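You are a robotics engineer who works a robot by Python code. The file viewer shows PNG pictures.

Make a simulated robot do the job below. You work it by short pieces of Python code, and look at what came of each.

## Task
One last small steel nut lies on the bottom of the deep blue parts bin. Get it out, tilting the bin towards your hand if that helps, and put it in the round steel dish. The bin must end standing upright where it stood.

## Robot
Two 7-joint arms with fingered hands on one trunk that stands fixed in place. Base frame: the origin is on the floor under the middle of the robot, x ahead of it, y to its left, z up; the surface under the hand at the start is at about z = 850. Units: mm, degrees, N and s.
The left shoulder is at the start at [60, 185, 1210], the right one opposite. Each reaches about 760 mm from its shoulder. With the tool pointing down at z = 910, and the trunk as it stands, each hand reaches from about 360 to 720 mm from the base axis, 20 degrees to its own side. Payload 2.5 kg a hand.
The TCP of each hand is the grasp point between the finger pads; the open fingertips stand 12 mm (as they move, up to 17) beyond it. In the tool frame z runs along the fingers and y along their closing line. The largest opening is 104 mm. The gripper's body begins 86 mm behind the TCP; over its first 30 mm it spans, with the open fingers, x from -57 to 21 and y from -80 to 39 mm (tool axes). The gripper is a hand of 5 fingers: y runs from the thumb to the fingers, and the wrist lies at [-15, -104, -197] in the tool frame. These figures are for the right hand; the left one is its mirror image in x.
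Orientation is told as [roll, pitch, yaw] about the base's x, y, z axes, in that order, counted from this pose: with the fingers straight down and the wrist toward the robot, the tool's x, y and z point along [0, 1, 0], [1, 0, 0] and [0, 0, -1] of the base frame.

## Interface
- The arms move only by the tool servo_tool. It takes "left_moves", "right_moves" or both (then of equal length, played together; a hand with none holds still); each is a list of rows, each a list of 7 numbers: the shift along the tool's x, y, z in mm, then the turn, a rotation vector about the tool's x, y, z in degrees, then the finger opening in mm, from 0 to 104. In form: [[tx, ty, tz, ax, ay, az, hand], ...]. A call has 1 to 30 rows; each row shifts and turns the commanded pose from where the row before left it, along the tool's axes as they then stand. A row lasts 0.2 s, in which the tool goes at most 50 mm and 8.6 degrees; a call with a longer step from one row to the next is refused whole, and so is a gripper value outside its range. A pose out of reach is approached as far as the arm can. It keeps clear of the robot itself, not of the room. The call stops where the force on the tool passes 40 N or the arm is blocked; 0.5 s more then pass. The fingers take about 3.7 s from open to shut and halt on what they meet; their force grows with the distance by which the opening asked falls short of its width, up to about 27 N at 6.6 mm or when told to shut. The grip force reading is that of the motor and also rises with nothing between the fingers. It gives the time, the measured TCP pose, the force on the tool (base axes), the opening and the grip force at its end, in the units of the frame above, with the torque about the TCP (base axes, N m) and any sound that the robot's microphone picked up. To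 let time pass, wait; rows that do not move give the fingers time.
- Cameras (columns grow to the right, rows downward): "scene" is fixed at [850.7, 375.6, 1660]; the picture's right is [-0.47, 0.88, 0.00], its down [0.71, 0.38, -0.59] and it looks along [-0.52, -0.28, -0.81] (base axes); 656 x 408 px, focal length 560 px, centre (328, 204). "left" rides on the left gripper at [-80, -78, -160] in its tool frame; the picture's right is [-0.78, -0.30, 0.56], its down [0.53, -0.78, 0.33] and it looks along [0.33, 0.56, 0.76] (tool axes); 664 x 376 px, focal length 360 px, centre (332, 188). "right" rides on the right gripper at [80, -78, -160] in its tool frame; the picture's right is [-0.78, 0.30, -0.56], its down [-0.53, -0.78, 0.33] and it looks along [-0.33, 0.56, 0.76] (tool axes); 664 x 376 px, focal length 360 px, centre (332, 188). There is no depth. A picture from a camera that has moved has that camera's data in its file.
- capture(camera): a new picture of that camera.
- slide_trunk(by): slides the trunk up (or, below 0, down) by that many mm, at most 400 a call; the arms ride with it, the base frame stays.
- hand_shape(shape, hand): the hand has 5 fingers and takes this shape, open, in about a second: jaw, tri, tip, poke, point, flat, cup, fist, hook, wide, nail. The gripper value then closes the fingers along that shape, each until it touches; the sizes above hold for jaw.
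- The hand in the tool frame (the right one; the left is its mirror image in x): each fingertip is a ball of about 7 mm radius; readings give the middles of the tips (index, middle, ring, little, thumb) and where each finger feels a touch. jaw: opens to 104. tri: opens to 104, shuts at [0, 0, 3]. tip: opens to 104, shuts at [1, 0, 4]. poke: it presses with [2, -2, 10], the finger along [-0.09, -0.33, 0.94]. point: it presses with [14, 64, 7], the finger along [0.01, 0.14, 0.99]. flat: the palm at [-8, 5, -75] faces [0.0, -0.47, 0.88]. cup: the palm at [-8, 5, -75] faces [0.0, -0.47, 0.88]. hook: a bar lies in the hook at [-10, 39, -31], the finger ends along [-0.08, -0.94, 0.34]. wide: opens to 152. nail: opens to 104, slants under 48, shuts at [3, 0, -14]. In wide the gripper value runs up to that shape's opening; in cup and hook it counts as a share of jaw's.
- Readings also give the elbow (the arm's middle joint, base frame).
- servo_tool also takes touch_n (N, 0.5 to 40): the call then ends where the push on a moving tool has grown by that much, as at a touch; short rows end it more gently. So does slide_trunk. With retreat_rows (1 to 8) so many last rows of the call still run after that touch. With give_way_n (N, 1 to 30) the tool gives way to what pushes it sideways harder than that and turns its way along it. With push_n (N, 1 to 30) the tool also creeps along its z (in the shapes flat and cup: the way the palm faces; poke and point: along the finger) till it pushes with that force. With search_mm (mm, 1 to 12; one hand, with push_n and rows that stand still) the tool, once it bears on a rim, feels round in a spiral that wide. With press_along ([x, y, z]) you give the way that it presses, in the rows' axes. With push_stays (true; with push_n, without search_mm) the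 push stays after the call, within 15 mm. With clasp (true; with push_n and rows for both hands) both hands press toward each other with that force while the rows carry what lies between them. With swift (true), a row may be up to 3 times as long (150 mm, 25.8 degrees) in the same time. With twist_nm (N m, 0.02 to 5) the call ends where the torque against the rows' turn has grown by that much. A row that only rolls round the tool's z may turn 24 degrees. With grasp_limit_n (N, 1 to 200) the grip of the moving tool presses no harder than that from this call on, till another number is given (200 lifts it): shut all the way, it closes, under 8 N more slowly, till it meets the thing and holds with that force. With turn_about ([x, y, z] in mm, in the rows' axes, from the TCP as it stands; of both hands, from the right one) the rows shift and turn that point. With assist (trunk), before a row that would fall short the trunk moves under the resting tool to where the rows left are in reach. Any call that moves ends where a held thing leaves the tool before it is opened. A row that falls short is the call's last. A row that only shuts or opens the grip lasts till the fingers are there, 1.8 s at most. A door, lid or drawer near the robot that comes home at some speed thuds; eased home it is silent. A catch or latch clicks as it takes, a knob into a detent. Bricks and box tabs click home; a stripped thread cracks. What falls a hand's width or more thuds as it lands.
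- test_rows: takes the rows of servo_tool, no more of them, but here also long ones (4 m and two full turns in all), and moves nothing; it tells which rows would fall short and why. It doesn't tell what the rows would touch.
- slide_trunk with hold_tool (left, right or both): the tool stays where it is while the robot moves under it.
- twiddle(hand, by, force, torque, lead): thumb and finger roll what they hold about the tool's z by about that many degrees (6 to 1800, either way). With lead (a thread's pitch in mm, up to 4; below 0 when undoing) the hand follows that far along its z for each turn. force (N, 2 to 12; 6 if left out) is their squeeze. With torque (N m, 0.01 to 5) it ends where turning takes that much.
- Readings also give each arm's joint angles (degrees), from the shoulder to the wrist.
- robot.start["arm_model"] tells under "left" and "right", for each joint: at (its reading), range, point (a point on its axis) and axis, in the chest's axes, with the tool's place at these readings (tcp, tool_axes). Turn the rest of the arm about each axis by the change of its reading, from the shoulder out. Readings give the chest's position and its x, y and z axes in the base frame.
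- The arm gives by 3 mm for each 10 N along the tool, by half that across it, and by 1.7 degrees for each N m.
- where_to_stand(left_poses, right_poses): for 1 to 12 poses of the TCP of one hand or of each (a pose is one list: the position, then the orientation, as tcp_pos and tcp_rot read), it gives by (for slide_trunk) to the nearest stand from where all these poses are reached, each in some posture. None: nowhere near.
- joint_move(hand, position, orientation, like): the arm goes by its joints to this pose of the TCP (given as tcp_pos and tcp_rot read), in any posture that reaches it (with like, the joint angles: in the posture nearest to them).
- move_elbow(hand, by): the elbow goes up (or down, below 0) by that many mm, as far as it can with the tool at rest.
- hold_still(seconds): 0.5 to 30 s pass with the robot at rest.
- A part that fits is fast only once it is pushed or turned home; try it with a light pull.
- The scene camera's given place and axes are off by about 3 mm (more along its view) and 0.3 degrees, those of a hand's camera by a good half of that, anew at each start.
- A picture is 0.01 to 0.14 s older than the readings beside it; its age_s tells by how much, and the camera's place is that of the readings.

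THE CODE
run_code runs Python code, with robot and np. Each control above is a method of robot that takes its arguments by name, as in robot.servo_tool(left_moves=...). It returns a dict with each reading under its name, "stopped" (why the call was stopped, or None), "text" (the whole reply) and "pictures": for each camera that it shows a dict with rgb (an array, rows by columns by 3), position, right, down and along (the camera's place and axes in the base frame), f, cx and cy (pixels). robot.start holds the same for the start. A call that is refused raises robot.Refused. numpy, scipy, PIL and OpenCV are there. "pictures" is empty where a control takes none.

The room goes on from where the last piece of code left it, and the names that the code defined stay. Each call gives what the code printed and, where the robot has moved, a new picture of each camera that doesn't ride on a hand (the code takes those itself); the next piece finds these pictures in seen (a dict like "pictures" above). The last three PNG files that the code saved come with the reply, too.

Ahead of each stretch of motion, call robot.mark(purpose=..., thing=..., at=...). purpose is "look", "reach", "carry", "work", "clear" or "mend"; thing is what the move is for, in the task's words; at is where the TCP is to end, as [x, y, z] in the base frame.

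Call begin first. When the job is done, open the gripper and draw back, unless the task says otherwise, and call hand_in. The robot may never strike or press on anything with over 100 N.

Request:
begin()

```text
The code runs in /workdir/runs/start0.
time: 0.0
left_tcp_pos: [396.0, 386.2, 1209.0]
left_tcp_rot: [0.0, 0.0, 0.0]
left_wrist_force: [0.2, -0.3, 0.1]
left_wrist_torque: [-0.01, -0.01, 0.0]
left_width: 103.5
left_finger_force: 0.0
left_shape: jaw
left_fingertips: [[-5.9, 57.9, 3.4], [11.2, 59.0, 4.1], [27.9, 59.3, 0.1], [42.7, 57.1, -18.9], [-0.6, -59.3, 2.4]]
left_joint angles: [66.3, 71.8, -12.0, 99.5, 76.6, -110.3, 13.6]
left_elbow: [150.7, 440.6, 1190.9]
right_tcp_pos: [520.2, -20.4, 1188.7]
right_tcp_rot: [0.0, 0.0, 0.1]
right_wrist_force: [-0.5, -0.7, 1.3]
right_wrist_torque: [-0.02, -0.02, 0.01]
right_width: 103.6
right_finger_force: 0.1
right_shape: jaw
right_fingertips: [[5.9, 57.6, 2.2], [-11.0, 58.4, 3.7], [-27.6, 58.9, 0.1], [-43.5, 56.7, -19.5], [-0.5, -59.0, 1.7]]
right_joint angles: [104.4, 18.2, -72.7, 82.8, -112.6, 96.6, -119.9]
right_elbow: [311.5, -252.8, 1283.1]
trunk travel left (down, up): [-605.0, 335.0]
chest position: [0.0, 0.2, 1209.4]
chest axes: [[1.0, 0.0, 0.0], [0.0, 1.0, 0.0], [0.0, 0.0, 1.0]]
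at 0 s; pictures: scene
```

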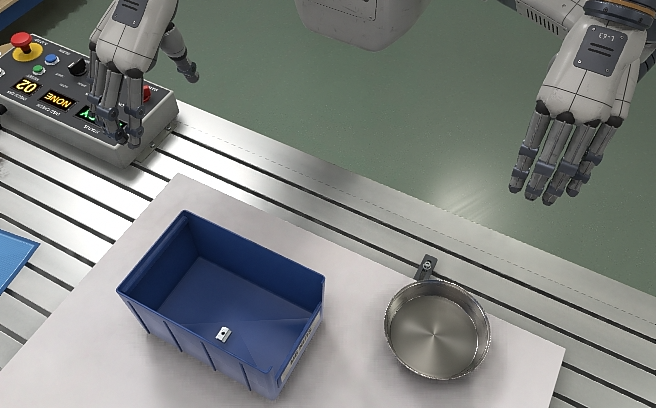

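```python
from PIL import Image
import json
print(robot.start.keys())
for k,v in robot.start.items():
    if k not in('pictures','text'): print(k,v)
P={}
for c in ['scene','left','right']:
    r=robot.capture(camera=c)
    p=r['pictures'][c]; P[c]=p
    print(c,{k:v for k,v in p.items() if k!='rgb'})
    im=Image.fromarray(p['rgb']); im.resize((im.width*2,im.height*2),Image.LANCZOS).save(f'{c}.png')
```

```text
dict_keys(['stopped', 'text', 'time', 'left_tcp_pos', 'left_tcp_rot', 'left_wrist_force', 'left_wrist_torque', 'left_width', 'left_finger_force', 'left_shape', 'left_fingertips', 'left_joint angles', 'left_elbow', 'right_tcp_pos', 'right_tcp_rot', 'right_wrist_force', 'right_wrist_torque', 'right_width', 'right_finger_force', 'right_shape', 'right_fingertips', 'right_joint angles', 'right_elbow', 'trunk travel left (down, up)', 'chest position', 'chest axes', 'pictures', 'arm_model'])
stopped None
time 0.0
left_tcp_pos [396.0, 386.2, 1209.0]
left_tcp_rot [0.0, 0.0, 0.0]
left_wrist_force [0.2, -0.3, 0.1]
left_wrist_torque [-0.01, -0.01, 0.0]
left_width 103.5
left_finger_force 0.0
left_shape jaw
left_fingertips [[-5.9, 57.9, 3.4], [11.2, 59.0, 4.1], [27.9, 59.3, 0.1], [42.7, 57.1, -18.9], [-0.6, -59.3, 2.4]]
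left_joint angles [66.3, 71.8, -12.0, 99.5, 76.6, -110.3, 13.6]
left_elbow [150.7, 440.6, 1190.9]
right_tcp_pos [520.2, -20.4, 1188.7]
right_tcp_rot [0.0, 0.0, 0.1]
right_wrist_force [-0.5, -0.7, 1.3]
right_wrist_torque [-0.02, -0.02, 0.01]
right_width 103.6
right_finger_force 0.1
right_shape jaw
right_fingertips [[5.9, 57.6, 2.2], [-11.0, 58.4, 3.7], [-27.6, 58.9, 0.1], [-43.5, 56.7, -19.5], [-0.5, -59.0, 1.7]]
right_joint angles [104.4, 18.2, -72.7, 82.8, -112.6, 96.6, -119.9]
right_elbow [311.5, -252.8, 1283.1]
trunk travel left (down, up) [-605.0, 335.0]
chest position [0.0, 0.2, 1209.4]
chest axes [[1.0, 0.0, 0.0], [0.0, 1.0, 0.0], [0.0, 0.0, 1.0]]
arm_model {'left': {'at': [66.28, 71.83, -11.97, 99.53, 76.59, -110.33, 13.64], 'range': [[-66.0, 170.0], [-23.0, 147.0], [-147.0, 147.0], [2.0, 144.0], [-164.0, 164.0], [-115.0, 115.0], [-172.0, 172.0]], 'point': [[60.0, 126.2, 0.0], [60.0, 185.0, 0.0], [83.1, 262.0, -10.2], [148.6, 440.2, -17.5], [199.2, 440.4, 51.4], [291.0, 401.3, 197.4], [324.0, 401.3, 153.5]], 'axis': [[0.0, -1.0, 0.0], [0.4023, 0.0, 0.9155], [-0.2855, -0.9501, 0.1254], [0.7676, -0.305, -0.5637], [-0.5187, 0.221, -0.8259], [-0.1883, -0.9718, -0.1418], [-0.6017, 0.0, 0.7987]], 'slides': [False, False, False, False, False, False, False], 'tcp': [395.4, 386.3, 0.2], 'tool_axes': [[0.0, 1.0, 0.0], [1.0, 0.0, -0.0001], [-0.0001, 0.0, -1.0]]}, 'right': {'at': [104.4, 18.15, -72.66, 82.85, -112.64, 96.56, -119.89], 'range': [[-66.0, 170.0], [-23.0, 147.0], [-147.0, 147.0], [2.0, 144.0], [-164.0, 164.0], [-115.0, 115.0], [-172.0, 172.0]], 'point': [[60.0, -126.2, 0.0], [60.0, -185.0, 0.0], [134.5, -210.2, 19.1], [312.8, -251.0, 71.1], [357.7, -187.8, 107.2], [415.5, -35.5, 176.1], [448.6, -35.5, 132.1]], 'axis': [[0.0, -1.0, 0.0], [0.2487, 0.0, -0.9686], [0.9204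, -0.3115, 0.2363], [-0.3273, -0.2833, 0.9015], [0.3268, 0.8612, 0.3893], [-0.6922, 0.4985, -0.5218], [0.6019, 0.0, -0.7986]], 'slides': [False, False, False, False, False, False, False], 'tcp': [519.9, -20.5, -21.2], 'tool_axes': [[0.0002, 1.0, 0.0001], [1.0, -0.0002, 0.0001], [0.0001, 0.0001, -1.0]]}}
scene {'position': array([ 850.7,  375.6, 1660. ]), 'right': array([-0.4733,  0.8809,  0.    ]), 'down': array([ 0.7138,  0.3835, -0.586 ]), 'along': array([-0.5162, -0.2773, -0.8103]), 'f': 560.5, 'cx': 328.0, 'cy': 204.0, 'age_s': 0.053}
left {'position': array([ 317.4,  306.4, 1370.2]), 'right': array([-0.2965, -0.7763, -0.5563]), 'down': array([-0.7774,  0.5345, -0.3317]), 'along': array([ 0.5548,  0.3341, -0.7619]), 'f': 360.3, 'cx': 332.0, 'cy': 188.0, 'age_s': 0.034}
right {'position': array([ 442.3,   59.9, 1348.3]), 'right': array([ 0.2948, -0.777 ,  0.5563]), 'down': array([-0.777 , -0.5338, -0.3338]), 'along': array([ 0.5562, -0.3338, -0.761 ]), 'f': 360.3, 'cx': 332.0, 'cy': 188.0, 'age_s': 0.035}
at 0 s; pictures: scene.png, left.png, right.png
```

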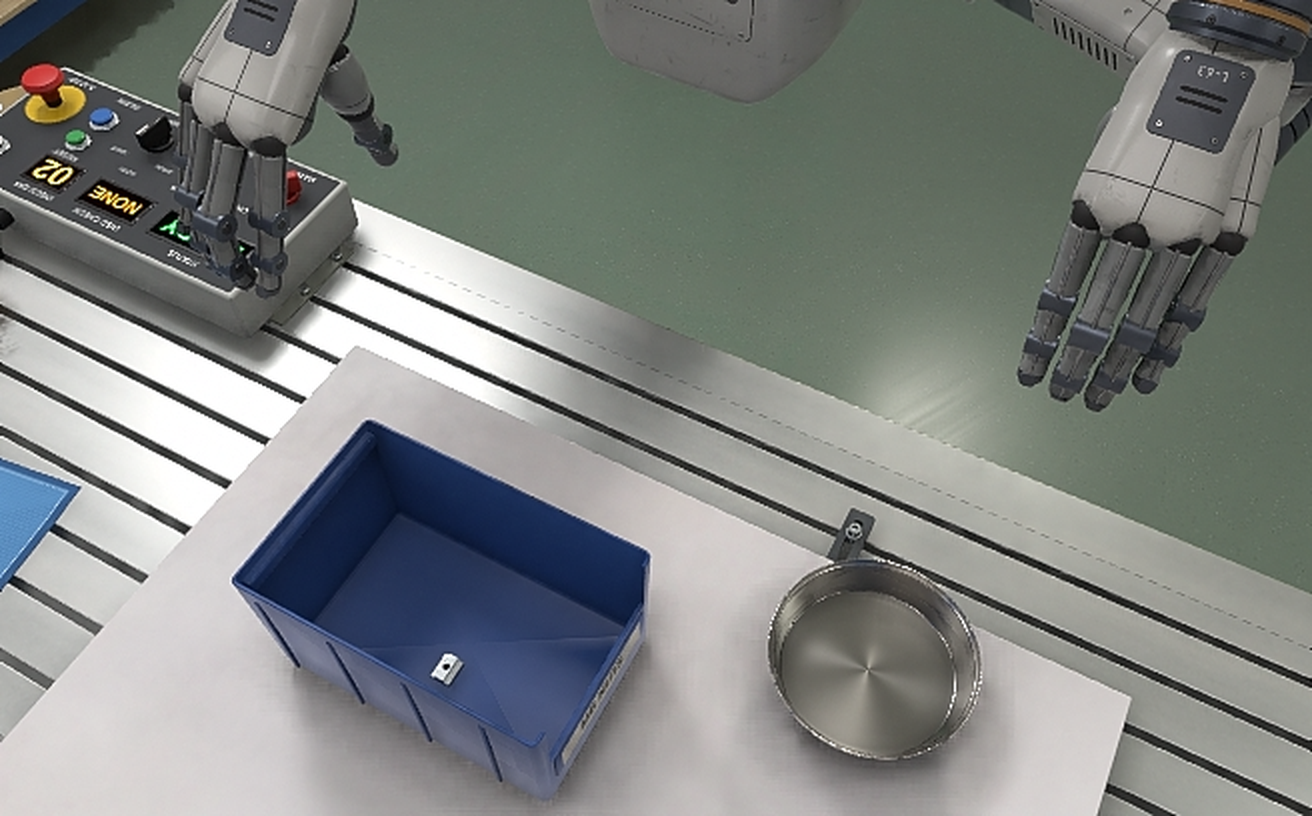

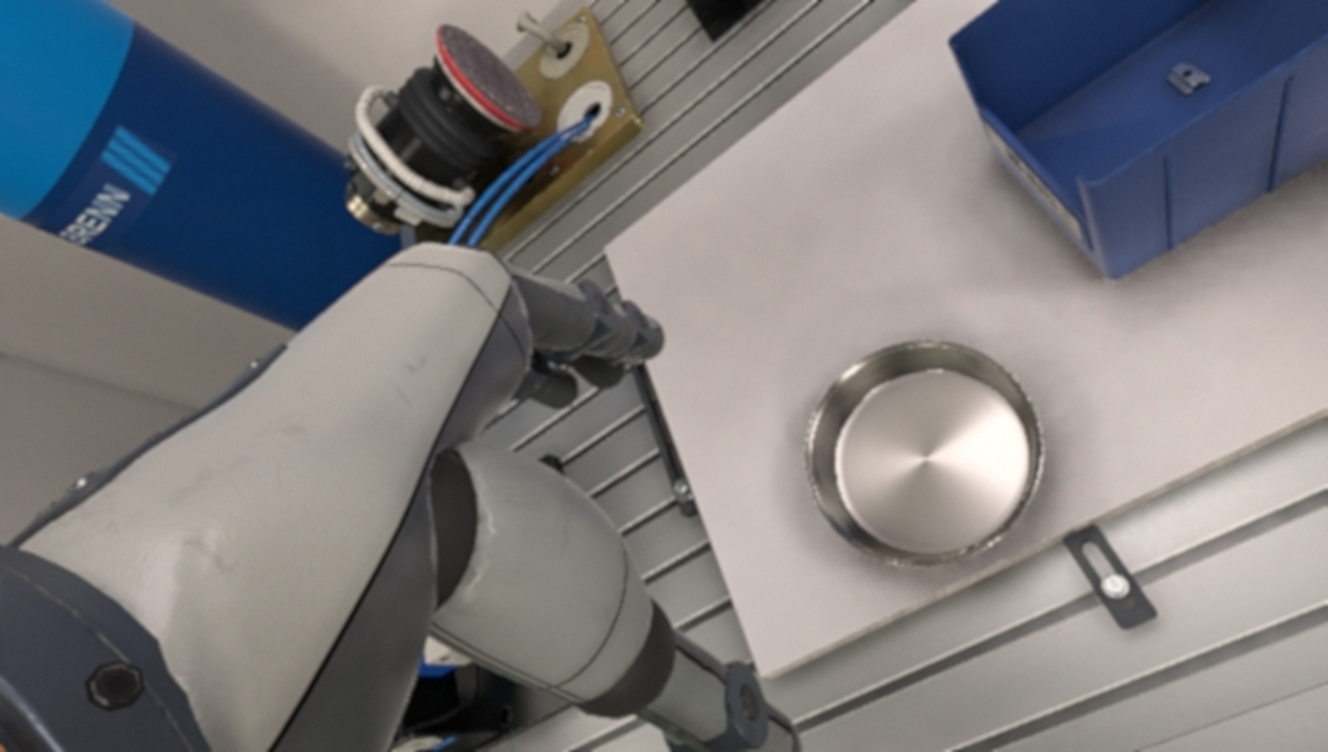

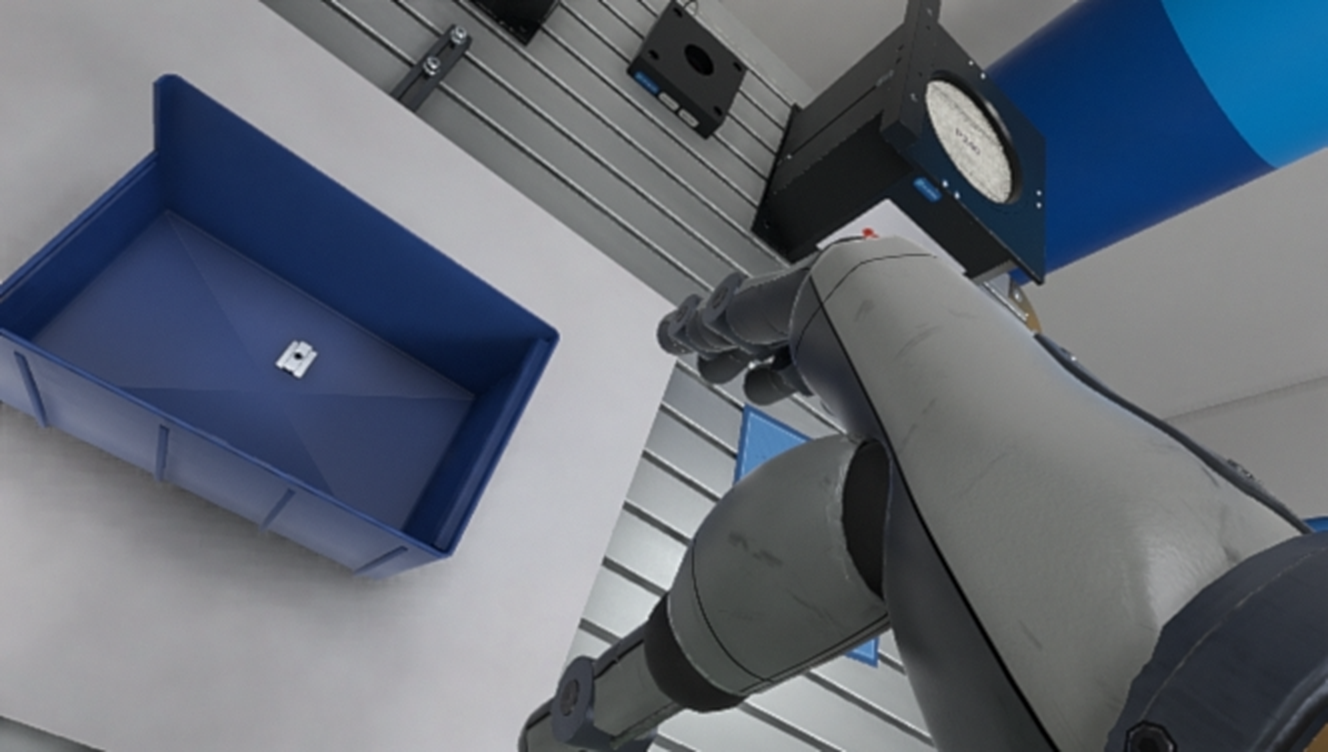

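```python
from PIL import ImageDraw
def crop(p,box,s,name,grid=10,gamma=1.0):
    a=p['rgb']
    if gamma!=1: a=(255*(a/255.)**gamma).astype(np.uint8)
    im=Image.fromarray(a).crop(box); im=im.resize((im.width*s,im.height*s),Image.BICUBIC)
    d=ImageDraw.Draw(im)
    for x in range((box[0]//grid+1)*grid,box[2],grid):
        d.line([((x-box[0])*s,0),((x-box[0])*s,6)],fill='yellow'); d.text(((x-box[0])*s+1,6),str(x),fill='yellow')
    for y in range((box[1]//grid+1)*grid,box[3],grid):
        d.line([(0,(y-box[1])*s),(6,(y-box[1])*s)],fill='yellow'); d.text((8,(y-box[1])*s-4),str(y),fill='yellow')
    im.save(name); return im
crop(P['scene'],(100,195,340,408),5,'a.png',20,0.7)
crop(P['right'],(0,25,290,300),4,'b.png',20,0.7)
crop(P['left'],(390,0,664,300),4,'c.png',20,0.8)
```

```text
at 0 s; pictures: a.png, b.png, c.png
```

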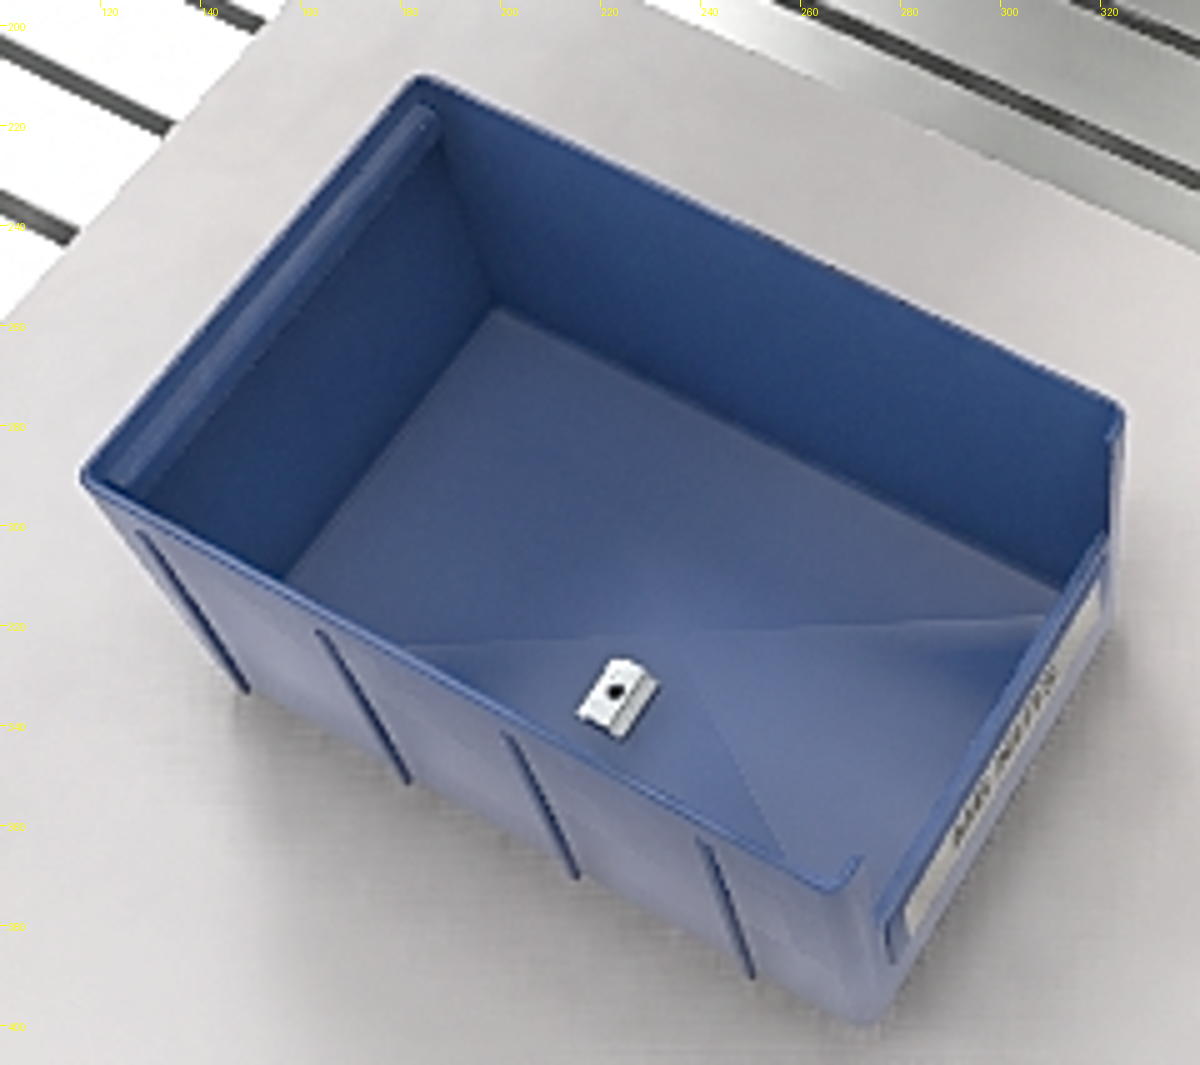

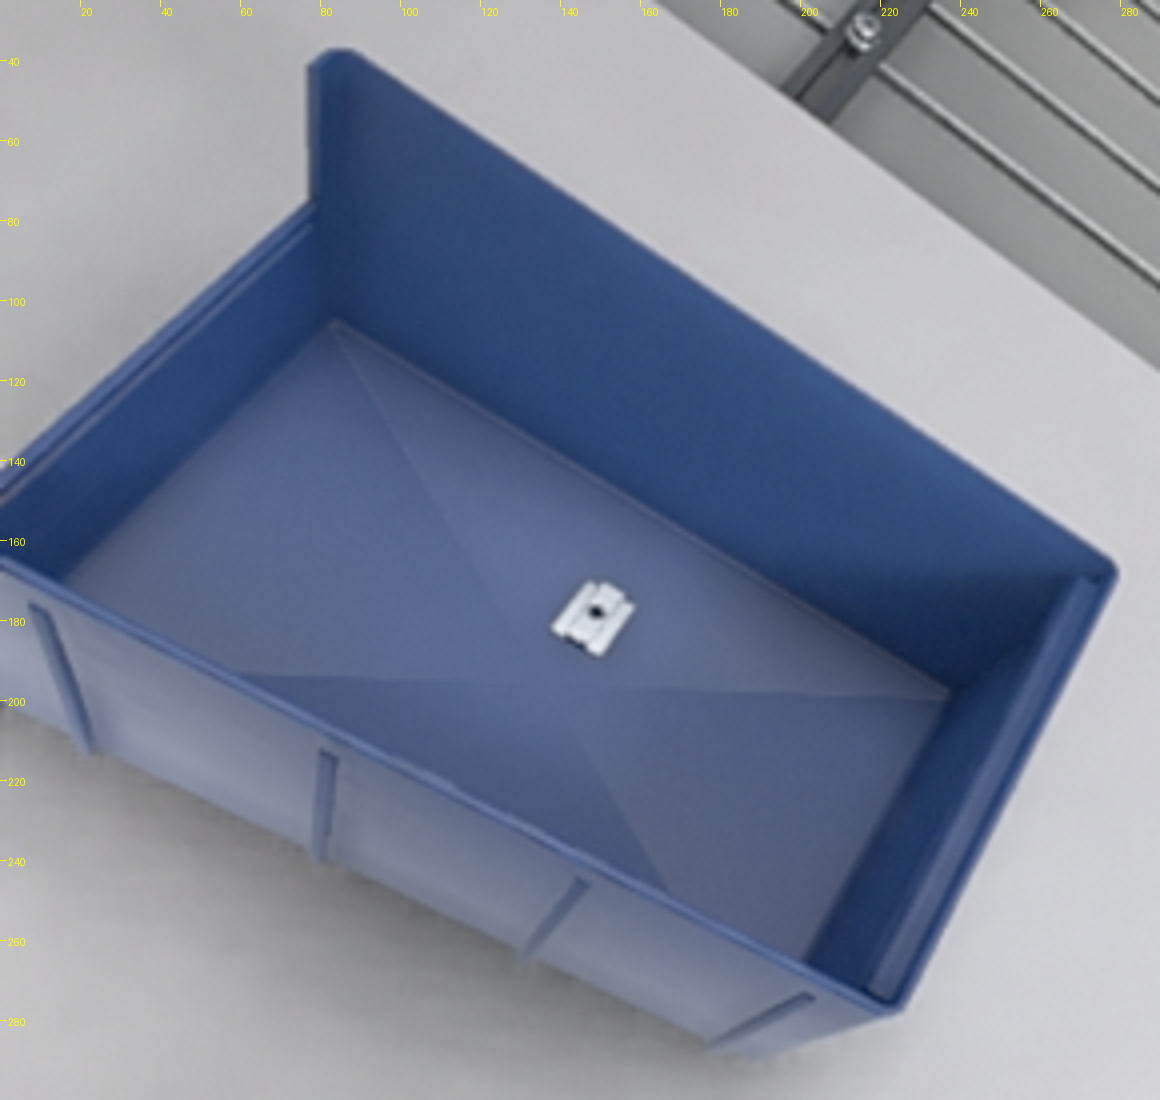

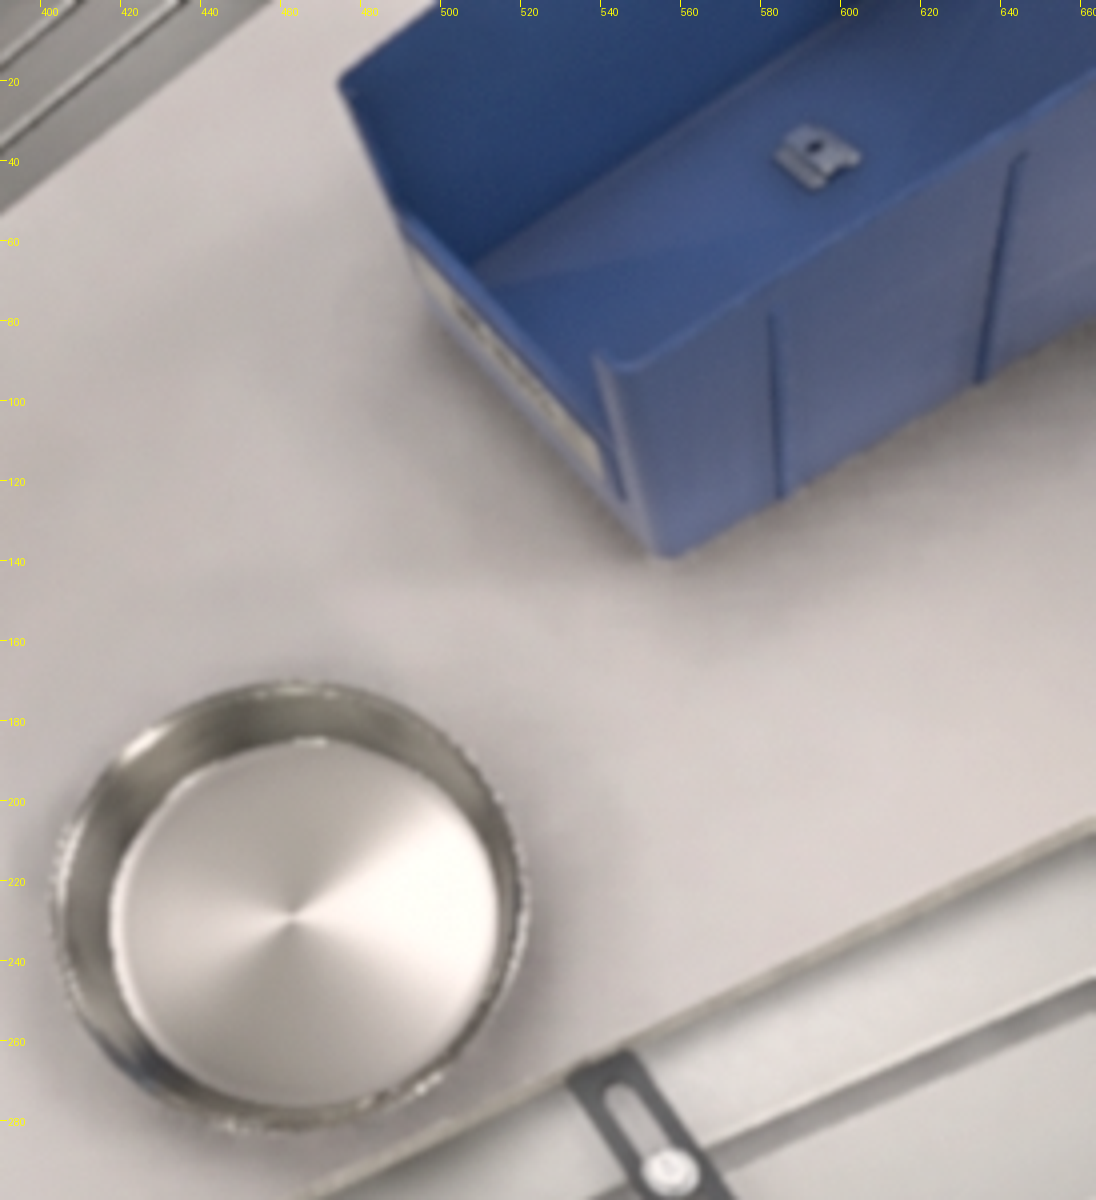

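```python
def ray(p,u,v):
    d=np.array(p['along'])+np.array(p['right'])*(u-p['cx'])/p['f']+np.array(p['down'])*(v-p['cy'])/p['f']
    return np.array(p['position'],float),d/np.linalg.norm(d)
def tri(obs):
    A=np.zeros((3,3));b=np.zeros(3);R=[]
    for p,u,v in obs:
        o,d=ray(p,u,v);M=np.eye(3)-np.outer(d,d);A+=M;b+=M@o;R.append((o,M))
    x=np.linalg.solve(A,b)
    return x.round(1),[round(float(np.linalg.norm(M@(x-o))),1) for o,M in R]
def onz(p,u,v,z):
    o,d=ray(p,u,v);return (o+d*(z-o[2])/d[2]).round(1)
def proj(p,X):
    d=np.array(X,float)-p['position'];z=d@p['along']
    return np.array([p['cx']+p['f']*(d@p['right'])/z,p['cy']+p['f']*(d@p['down'])/z])
S=lambda x,y:(P['scene'],100+x/5,195+y/5)
R_=lambda x,y:(P['right'],x/4,25+y/4)
L_=lambda x,y:(P['left'],390+x/4,y/4)
print('nut hole',tri([S(616,691),R_(597,611),L_(816,147)]))
print('top far right',tri([S(80,477),R_(1120,569)]))
print('top near right',tri([S(419,70),R_(902,1014)]))
print('top far left',tri([S(836,896),R_(338,42),L_(338,80)]))
print('top near left',tri([S(1130,408),L_(624,374)]))
print('floor near right',onz(*S(497,307),853),'floor far right',onz(*R_(949,694),853),'floor far left',onz(*R_(335,320),853))
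print('bottom near left',tri([S(1116,620),L_(662,563)]))
print('dish centre',tri([(P['scene'],434,335.5),L_(293,918)]))
print('board corner',tri([(P['scene'],565.5,348.5),(P['left'],381,339)]))
print('lowwall far',tri([S(880,915),R_(312,203),L_(405,212)]))
crop(P['scene'],(205,315,245,350),24,'a.png',5)
crop(P['right'],(130,160,170,195),24,'b.png',5)
crop(P['left'],(575,22,615,57),24,'c.png',5)
```

```text
nut hole (array([634. ,  90.4, 885.6]), [4.5, 3.3, 2.3])
top far right (array([682.8, -25.2, 998. ]), [4.0, 4.0])
top near right (array([ 537.4,  -24.3, 1003.4]), [3.0, 3.0])
top far left (array([682.1, 206. , 995.9]), [3.3, 3.4, 2.0])
top near left (array([534.6, 204.8, 995.8]), [2.1, 2.1])
floor near right [532.7 -38.2 853. ] floor far right [688.6 -18.4 853. ] floor far left [689.2 210.5 853. ]
bottom near left (array([540.2, 202.2, 869.6]), [1.7, 1.7])
dish centre (array([491.2, 359.9, 883. ]), [1.3, 1.3])
board corner (array([413.8, 536.1, 872.4]), [0.9, 0.9])
lowwall far (array([668.4, 204.3, 941.8]), [2.5, 3.3, 3.3])
at 0 s; pictures: a.png, b.png, c.png
```

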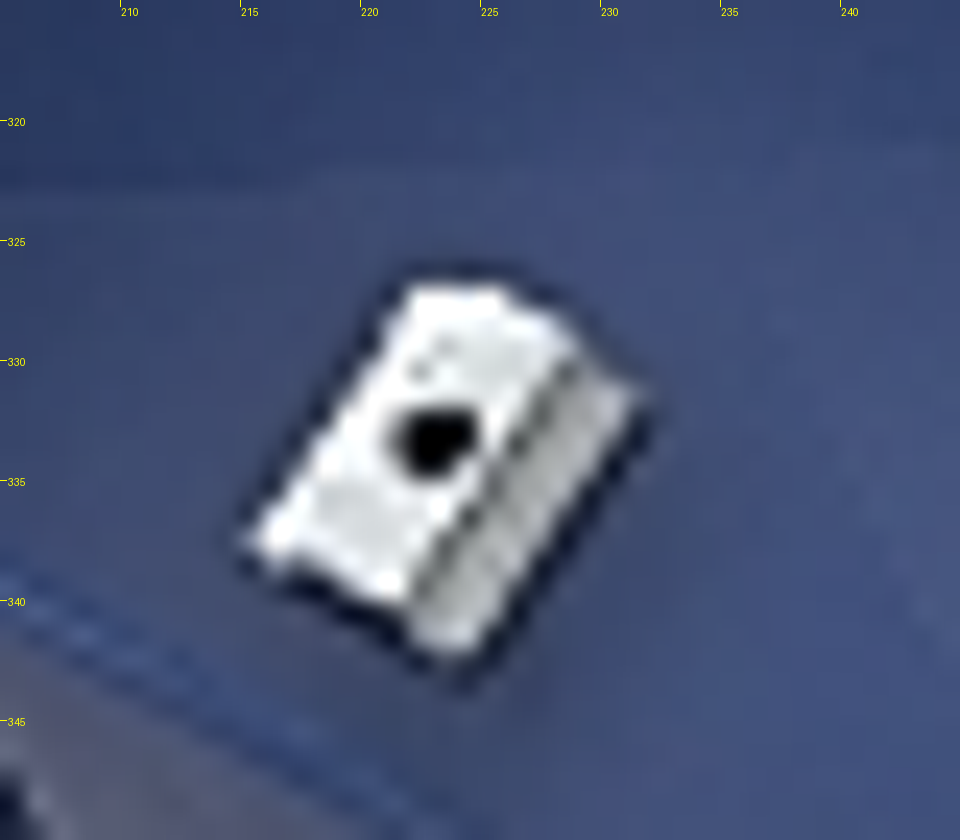

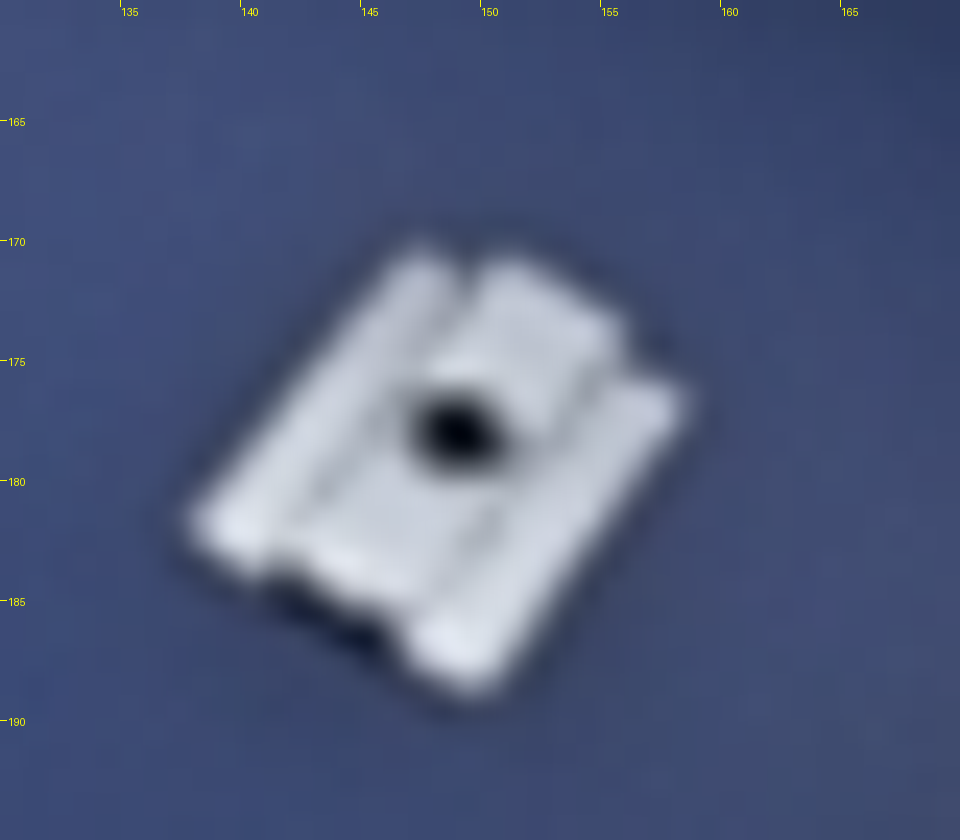

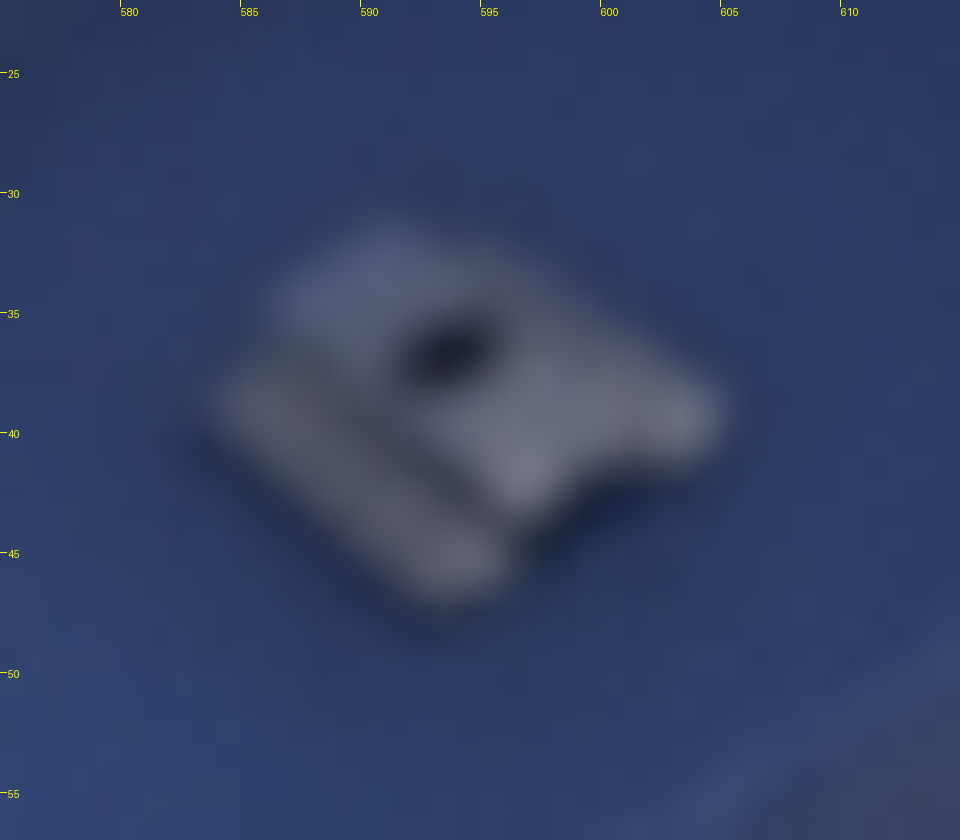

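```python
from scipy.spatial.transform import Rotation as Rot
Rn=lambda x,y:(P['right'],130+x/24,160+y/24)
Sn=lambda x,y:(P['scene'],205+x/24,315+y/24)
Ln=lambda x,y:(P['left'],575+x/24,22+y/24)
for nm,pts in [('R',[Rn(180,525),Rn(420,235),Rn(695,398),Rn(485,705)]),('S',[Sn(240,545),Sn(412,280),Sn(640,392),Sn(462,662)]),('L',[Ln(205,400),Ln(450,612),Ln(740,425)])]:
    c=np.array([onz(*q,882) for q in pts]);print(nm,c)
    for i in range(len(c)):
        d=c[(i+1)%len(c)]-c[i];print('  ',np.linalg.norm(d).round(1),np.degrees(np.arctan2(d[1],d[0])).round(1))
for z in (874,878):
  print('floor near right',onz(*S(497,307),z),'floor far right',onz(*R_(949,694),z),'floor far left',onz(*R_(335,320),z), 'L far edge',onz(*L_(475,265),z),onz(*L_(820,35),z),'S near edge',onz(*S(1060,593),z))
for z in (882,886):
  print('hole',onz(*Rn(458,432),z),onz(*Sn(437,440),z),onz(*Ln(450,352),z))
print('rim R far',onz(*R_(360,52),997),onz(*R_(1112,562),997),'near',onz(*R_(0,562),997),onz(*R_(890,1007),997))
R0=np.array([[0,1,0],[1,0,0],[0,0,-1.]]).T
def Rof(rpy): return Rot.from_euler('xyz',rpy,degrees=True).as_matrix()@R0
def rpyof(R): return Rot.from_matrix(R@R0.T).as_euler('xyz',degrees=True)
for yaw in (0,-30,-45,-60,-70,-80,-90):
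  for lean in (0,10,15,20,25):
    R=Rof([0,0,yaw])@Rot.from_euler('y',lean,degrees=True).as_matrix()
    w=np.array([634,90,886])+R@np.array([15,-104,-197])
    r=robot.where_to_stand(left_poses=[[634,90,886]+list(map(float,rpyof(R)))])
    print(yaw,lean,w.round(),r['text'][:100].replace('\n',' '))
```

```text
R [[623.5 101.7 882. ]
 [643.7 101.2 882. ]
 [643.6  85.7 882. ]
 [623.1  85.  882. ]]
   20.2 -1.4
   15.5 -90.4
   20.5 -178.0
   16.7 88.6
S [[645.6  78.  882. ]
 [626.4  77.4 882. ]
 [625.8  93.9 882. ]
 [645.4  94.2 882. ]]
   19.2 -178.2
   16.5 92.1
   19.6 0.9
   16.2 -89.3
L [[640.4  99.4 882. ]
 [620.  100.  882. ]
 [619.9  84.7 882. ]]
   20.4 178.3
   15.3 -90.4
   25.2 35.6
floor near right [541.  -27.4 874. ] floor far right [678.2 -15.1 874. ] floor far left [678.7 204.1 874. ] L far edge [678.8 184.1 874. ] [676.2  59.8 874. ] S near edge [542.1 182.3 874. ]
floor near right [542.6 -25.4 878. ] floor far right [676.2 -14.5 878. ] floor far left [676.7 202.9 878. ] L far edge [675.9 185.1 878. ] [673.3  61.8 878. ] S near edge [543.7 183.3 878. ]
hole [635.3  93.9 882. ] [634.3  84.7 882. ] [634.   90.4 882. ]
hole [633.7  93.6 886. ] [635.4  86.2 886. ] [631.4  92.1 886. ]
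rim R far [682.8 204.7 997. ] [681.4 -18.6 997. ] near [535.7 176.4 997. ] [537.8 -19.6 997. ]
0 0 [ 530.  105. 1083.] by: -100.0
0 10 [ 530.   71. 1083.] by: -100.0
0 15 [ 530.   54. 1080.] by: -100.0
0 20 [ 530.   37. 1076.] by: -100.0
0 25 [ 530.   20. 1071.] by: -100.0
-30 0 [ 551.  155. 1083.] by: -100.0
-30 10 [ 534.  125. 1083.] by: -100.0
-30 15 [ 526.  110. 1080.] by: -100.0
-30 20 [ 517.   96. 1076.] by: -100.0
-30 25 [ 509.   82. 1071.] by: -100.0
-45 0 [ 571.  174. 1083.] by: None
-45 10 [ 547.  150. 1083.] by: -100.0
-45 15 [ 535.  138. 1080.] by: -100.0
-45 20 [ 523.  126. 1076.] by: -100.0
-45 25 [ 511.  114. 1071.] by: -100.0
-60 0 [ 595.  188. 1083.] by: None
-60 10 [ 565.  170. 1083.] by: None
-60 15 [ 550.  162. 1080.] by: -100.0
-60 20 [ 536.  153. 1076.] by: -100.0
-60 25 [ 522.  145. 1071.] by: -100.0
-70 0 [ 613.  193. 1083.] by: None
-70 10 [ 580.  181. 1083.] by: None
-70 15 [ 564.  175. 1080.] by: -100.0
-70 20 [ 548.  170. 1076.] by: -100.0
-70 25 [ 533.  164. 1071.] by: -100.0
-80 0 [ 631.  195. 1083.] by: None
-80 10 [ 597.  189. 1083.] by: None
-80 15 [ 580.  186. 1080.] by: None
-80 20 [ 563.  183. 1076.] by: -100.0
-80 25 [ 547.  180. 1071.] by: -100.0
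-90 0 [ 649.  194. 1083.] by: None
-90 10 [ 615.  194. 1083.] by: None
-90 15 [ 598.  194. 1080.] by: None
-90 20 [ 581.  194. 1076.] by: None
-90 25 [ 564.  194. 1071.] by: None
at 0 s; pictures: scene
```

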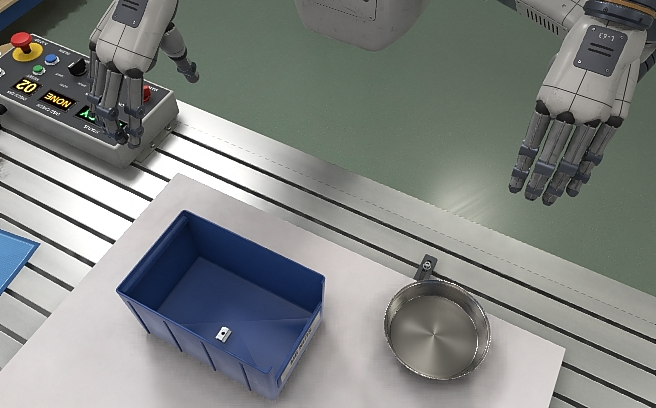

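```python
crop(P['scene'],(70,0,220,160),7,'a.png',10,0.8)
crop(P['scene'],(490,0,656,215),5,'b.png',10,0.8)
crop(P['left'],(0,100,420,376),3,'c.png',20,0.8)
```

```text
at 0 s; pictures: a.png, b.png, c.png
```

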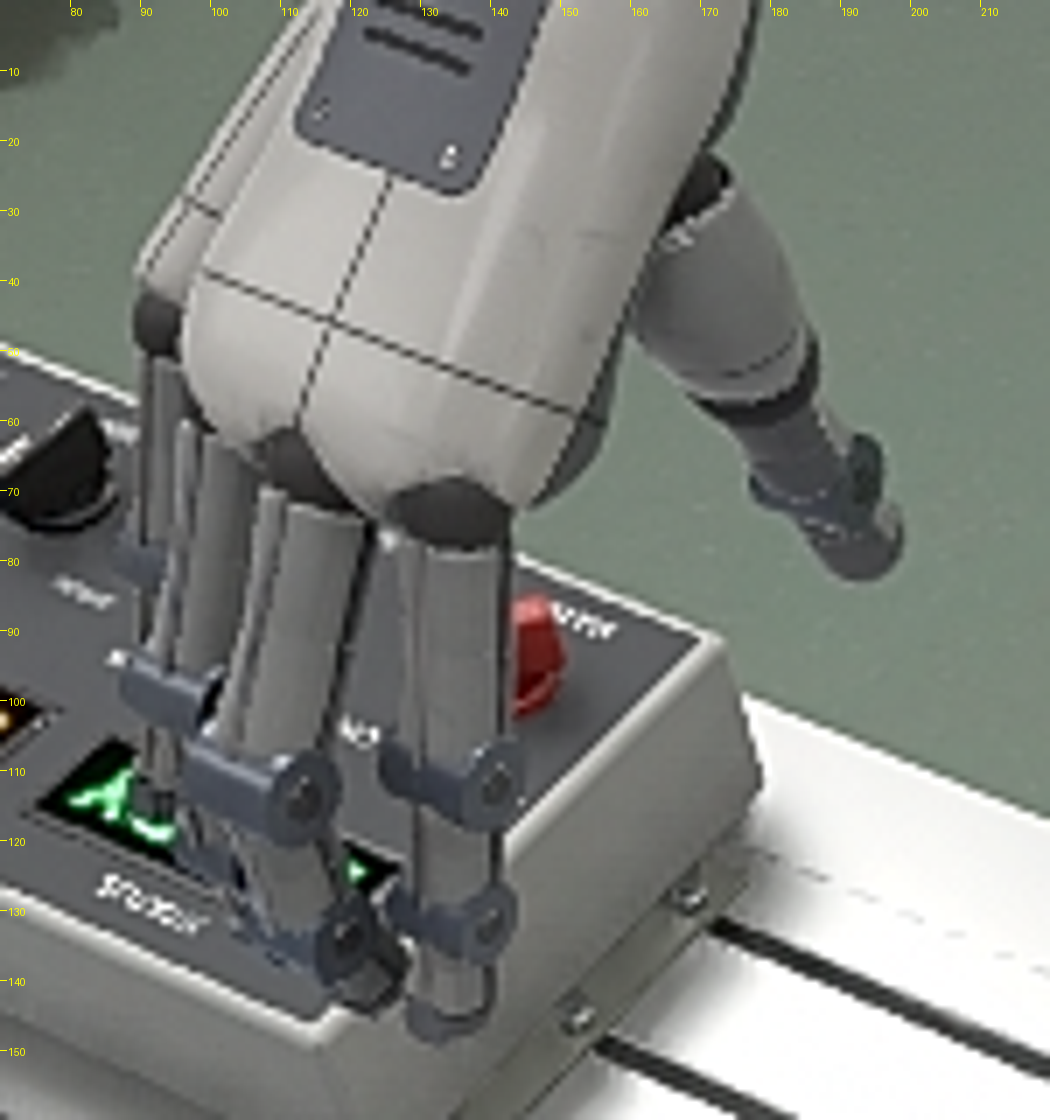

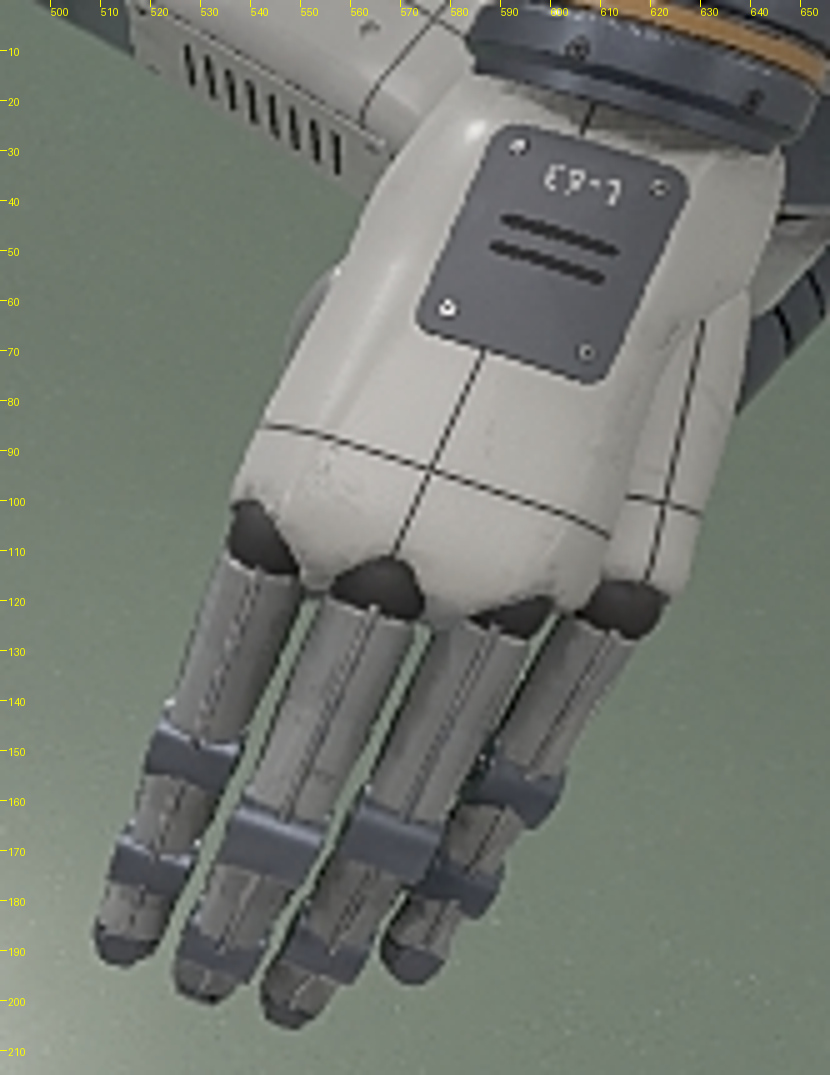

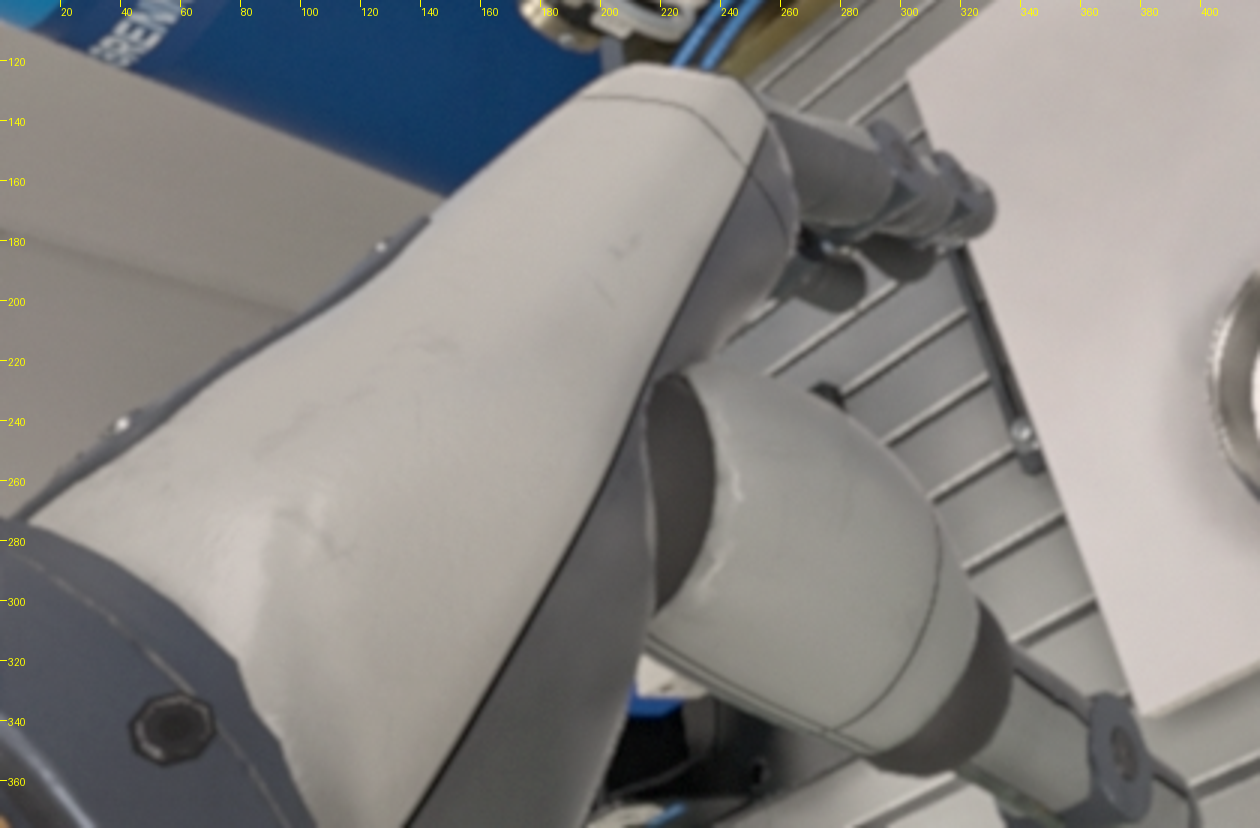

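```python
def intool(p,pos,rpy,mirror=False):
    R=Rof(rpy);M=np.diag([-1,1,1.]) if mirror else np.eye(3)
    q=dict(p);q['position']=M@R.T@(p['position']-np.array(pos))
    for k in('right','down','along'):q[k]=M@R.T@p[k]
    return q
st=robot.start
cA=intool(P['scene'],st['right_tcp_pos'],st['right_tcp_rot'],True)
cB=intool(P['scene'],st['left_tcp_pos'],st['left_tcp_rot'])
cC=intool(P['left'],st['left_tcp_pos'],st['left_tcp_rot'])
A=lambda x,y:(cA,70+x/7,y/7);B=lambda x,y:(cB,490+x/5,y/5);C=lambda x,y:(cC,x/3,100+y/3)
print('idx tip',tri([A(448,1000),B(127,935),C(965,208)]))
print('idx DIP',tri([A(450,915),B(153,868)]))
print('idx PIP',tri([A(452,775),B(193,757)]))
print('idx MCP',tri([A(455,490),B(272,535)]))
print('mid PIP',tri([A(262,785),B(275,840)]))
print('mid MCP',tri([A(320,455),B(380,580)]))
print('little MCP',tri([A(178,315),B(622,600)]))
print('plate screws',tri([A(449,156),B(447,308),C(381,246)]),tri([A(319,110),B(586,351)]),tri([B(517,146),C(122,424)]))
print('thumb IP hub',tri([A(868,470),C(1125,748)]))
print('thumb MCP',tri([A(755,375),C(925,690)]))
print('thumb CMC',tri([A(690,200),C(680,480)]))
print('thumb tip proj',(proj(cA,[-0.5,-59,1.7])-[70,0])*7,'idx', (proj(cA,[-5.9,57.6,2.2])-[70,0])*7,(proj(cB,[-5.9,57.9,3.4])-[490,0])*5,(proj(cC,[-5.9,57.9,3.4])-[0,100])*3)
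```

```text
idx tip (array([-5.4, 58. ,  0.6]), [3.4, 2.0, 2.2])
idx DIP (array([ -7.9,  57. , -20.3]), [0.6, 0.6])
idx PIP (array([ -9.4,  48.2, -43.7]), [0.5, 0.5])
idx MCP (array([-12.2,  31.9, -87.8]), [1.0, 1.0])
mid PIP (array([  9.8,  66.6, -49.1]), [0.3, 0.3])
mid MCP (array([  8. ,  36.8, -90.1]), [0.8, 0.8])
little MCP (array([ 47.1,  22.8, -91.1]), [0.6, 0.6])
plate screws (array([   1.2,   -1.3, -118.1]), [3.5, 1.9, 3.0]) (array([  23.6,    3.5, -123.3]), [0.2, 0.2]) (array([  -1.1,  -28.2, -135. ]), [1.2, 1.2])
thumb IP hub (array([-11.2, -54.1, -26.5]), [2.2, 2.2])
thumb MCP (array([ -0.9, -43.4, -50.4]), [1.5, 1.5])
thumb CMC (array([-11.5, -30. , -96.2]), [2.2, 2.2])
thumb tip proj [878.10832034 565.54139898] idx [ 476.57426051 1013.15696113] [130.88518121 945.7128045 ] [965.9711031  206.47874107]
at 0 s; pictures: none, as the robot has not moved
```

```python
robot.mark(purpose='reach',thing='small steel nut',at=[634,90,887])
r=robot.hand_shape(shape='tip',hand='left');print(r['text'])
cur=r
def cap(c):
    return robot.capture(camera=c)['pictures'][c]
p1s=cap('scene');p1l=cap('left')
crop(p1s,(490,0,656,215),5,'b.png',10,0.8)
crop(p1l,(0,100,420,376),3,'c.png',20,0.8)
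print(robot.test_rows(left_moves=[[-296,238,170,0,0,0,34],[0,0,152,3,0,0,34]],right_moves=[[-200,-70,0,0,0,0,104],[0,0,0,0,0,0,104]])['text'])
```

```text
time: 0.9
left_tcp_pos: [395.9, 386.2, 1209.0]
left_tcp_rot: [0.0, 0.0, 0.0]
left_wrist_force: [-0.1, -1.2, 0.3]
left_wrist_torque: [0.0, 0.01, 0.01]
left_width: 103.5
left_finger_force: 0.0
left_shape: tip
left_fingertips: [[-0.2, 58.2, 2.3], [9.9, -3.7, -41.8], [25.9, -7.8, -50.2], [36.3, -9.0, -56.4], [-0.6, -59.3, 2.4]]
left_joint angles: [66.3, 71.8, -12.0, 99.5, 76.6, -110.3, 13.7]
left_elbow: [150.7, 440.6, 1190.9]
right_tcp_pos: [520.2, -20.5, 1188.8]
right_tcp_rot: [0.0, 0.0, 0.1]
right_wrist_force: [-0.1, -0.6, -0.5]
right_wrist_torque: [-0.01, 0.01, 0.01]
right_width: 103.6
right_finger_force: 0.0
right_shape: jaw
right_fingertips: [[5.9, 57.6, 2.2], [-11.0, 58.4, 3.7], [-27.6, 58.9, 0.1], [-43.5, 56.7, -19.5], [-0.5, -59.0, 1.7]]
right_joint angles: [104.4, 18.2, -72.7, 82.8, -112.6, 96.6, -119.9]
right_elbow: [311.5, -252.8, 1283.1]
trunk travel left (down, up): [-605.0, 335.0]
chest position: [0.0, 0.2, 1209.4]
chest axes: [[1.0, 0.0, 0.0], [0.0, 1.0, 0.0], [0.0, 0.0, 1.0]]
every row is in reach
left fingertips at the last pose, as now bent (base frame): [[691.0, 90.0, 882.0], [632.0, 99.0, 930.0], [628.0, 115.0, 938.0], [627.0, 126.0, 944.0], [574.0, 90.0, 889.0]]
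right fingertips at the last pose, as now bent (base frame): [[508.0, -215.0, 1186.0], [509.0, -232.0, 1185.0], [509.0, -249.0, 1189.0], [507.0, -264.0, 1208.0], [391.0, -220.0, 1187.0]]
at 1 s; pictures: scene, b.png, c.png
```

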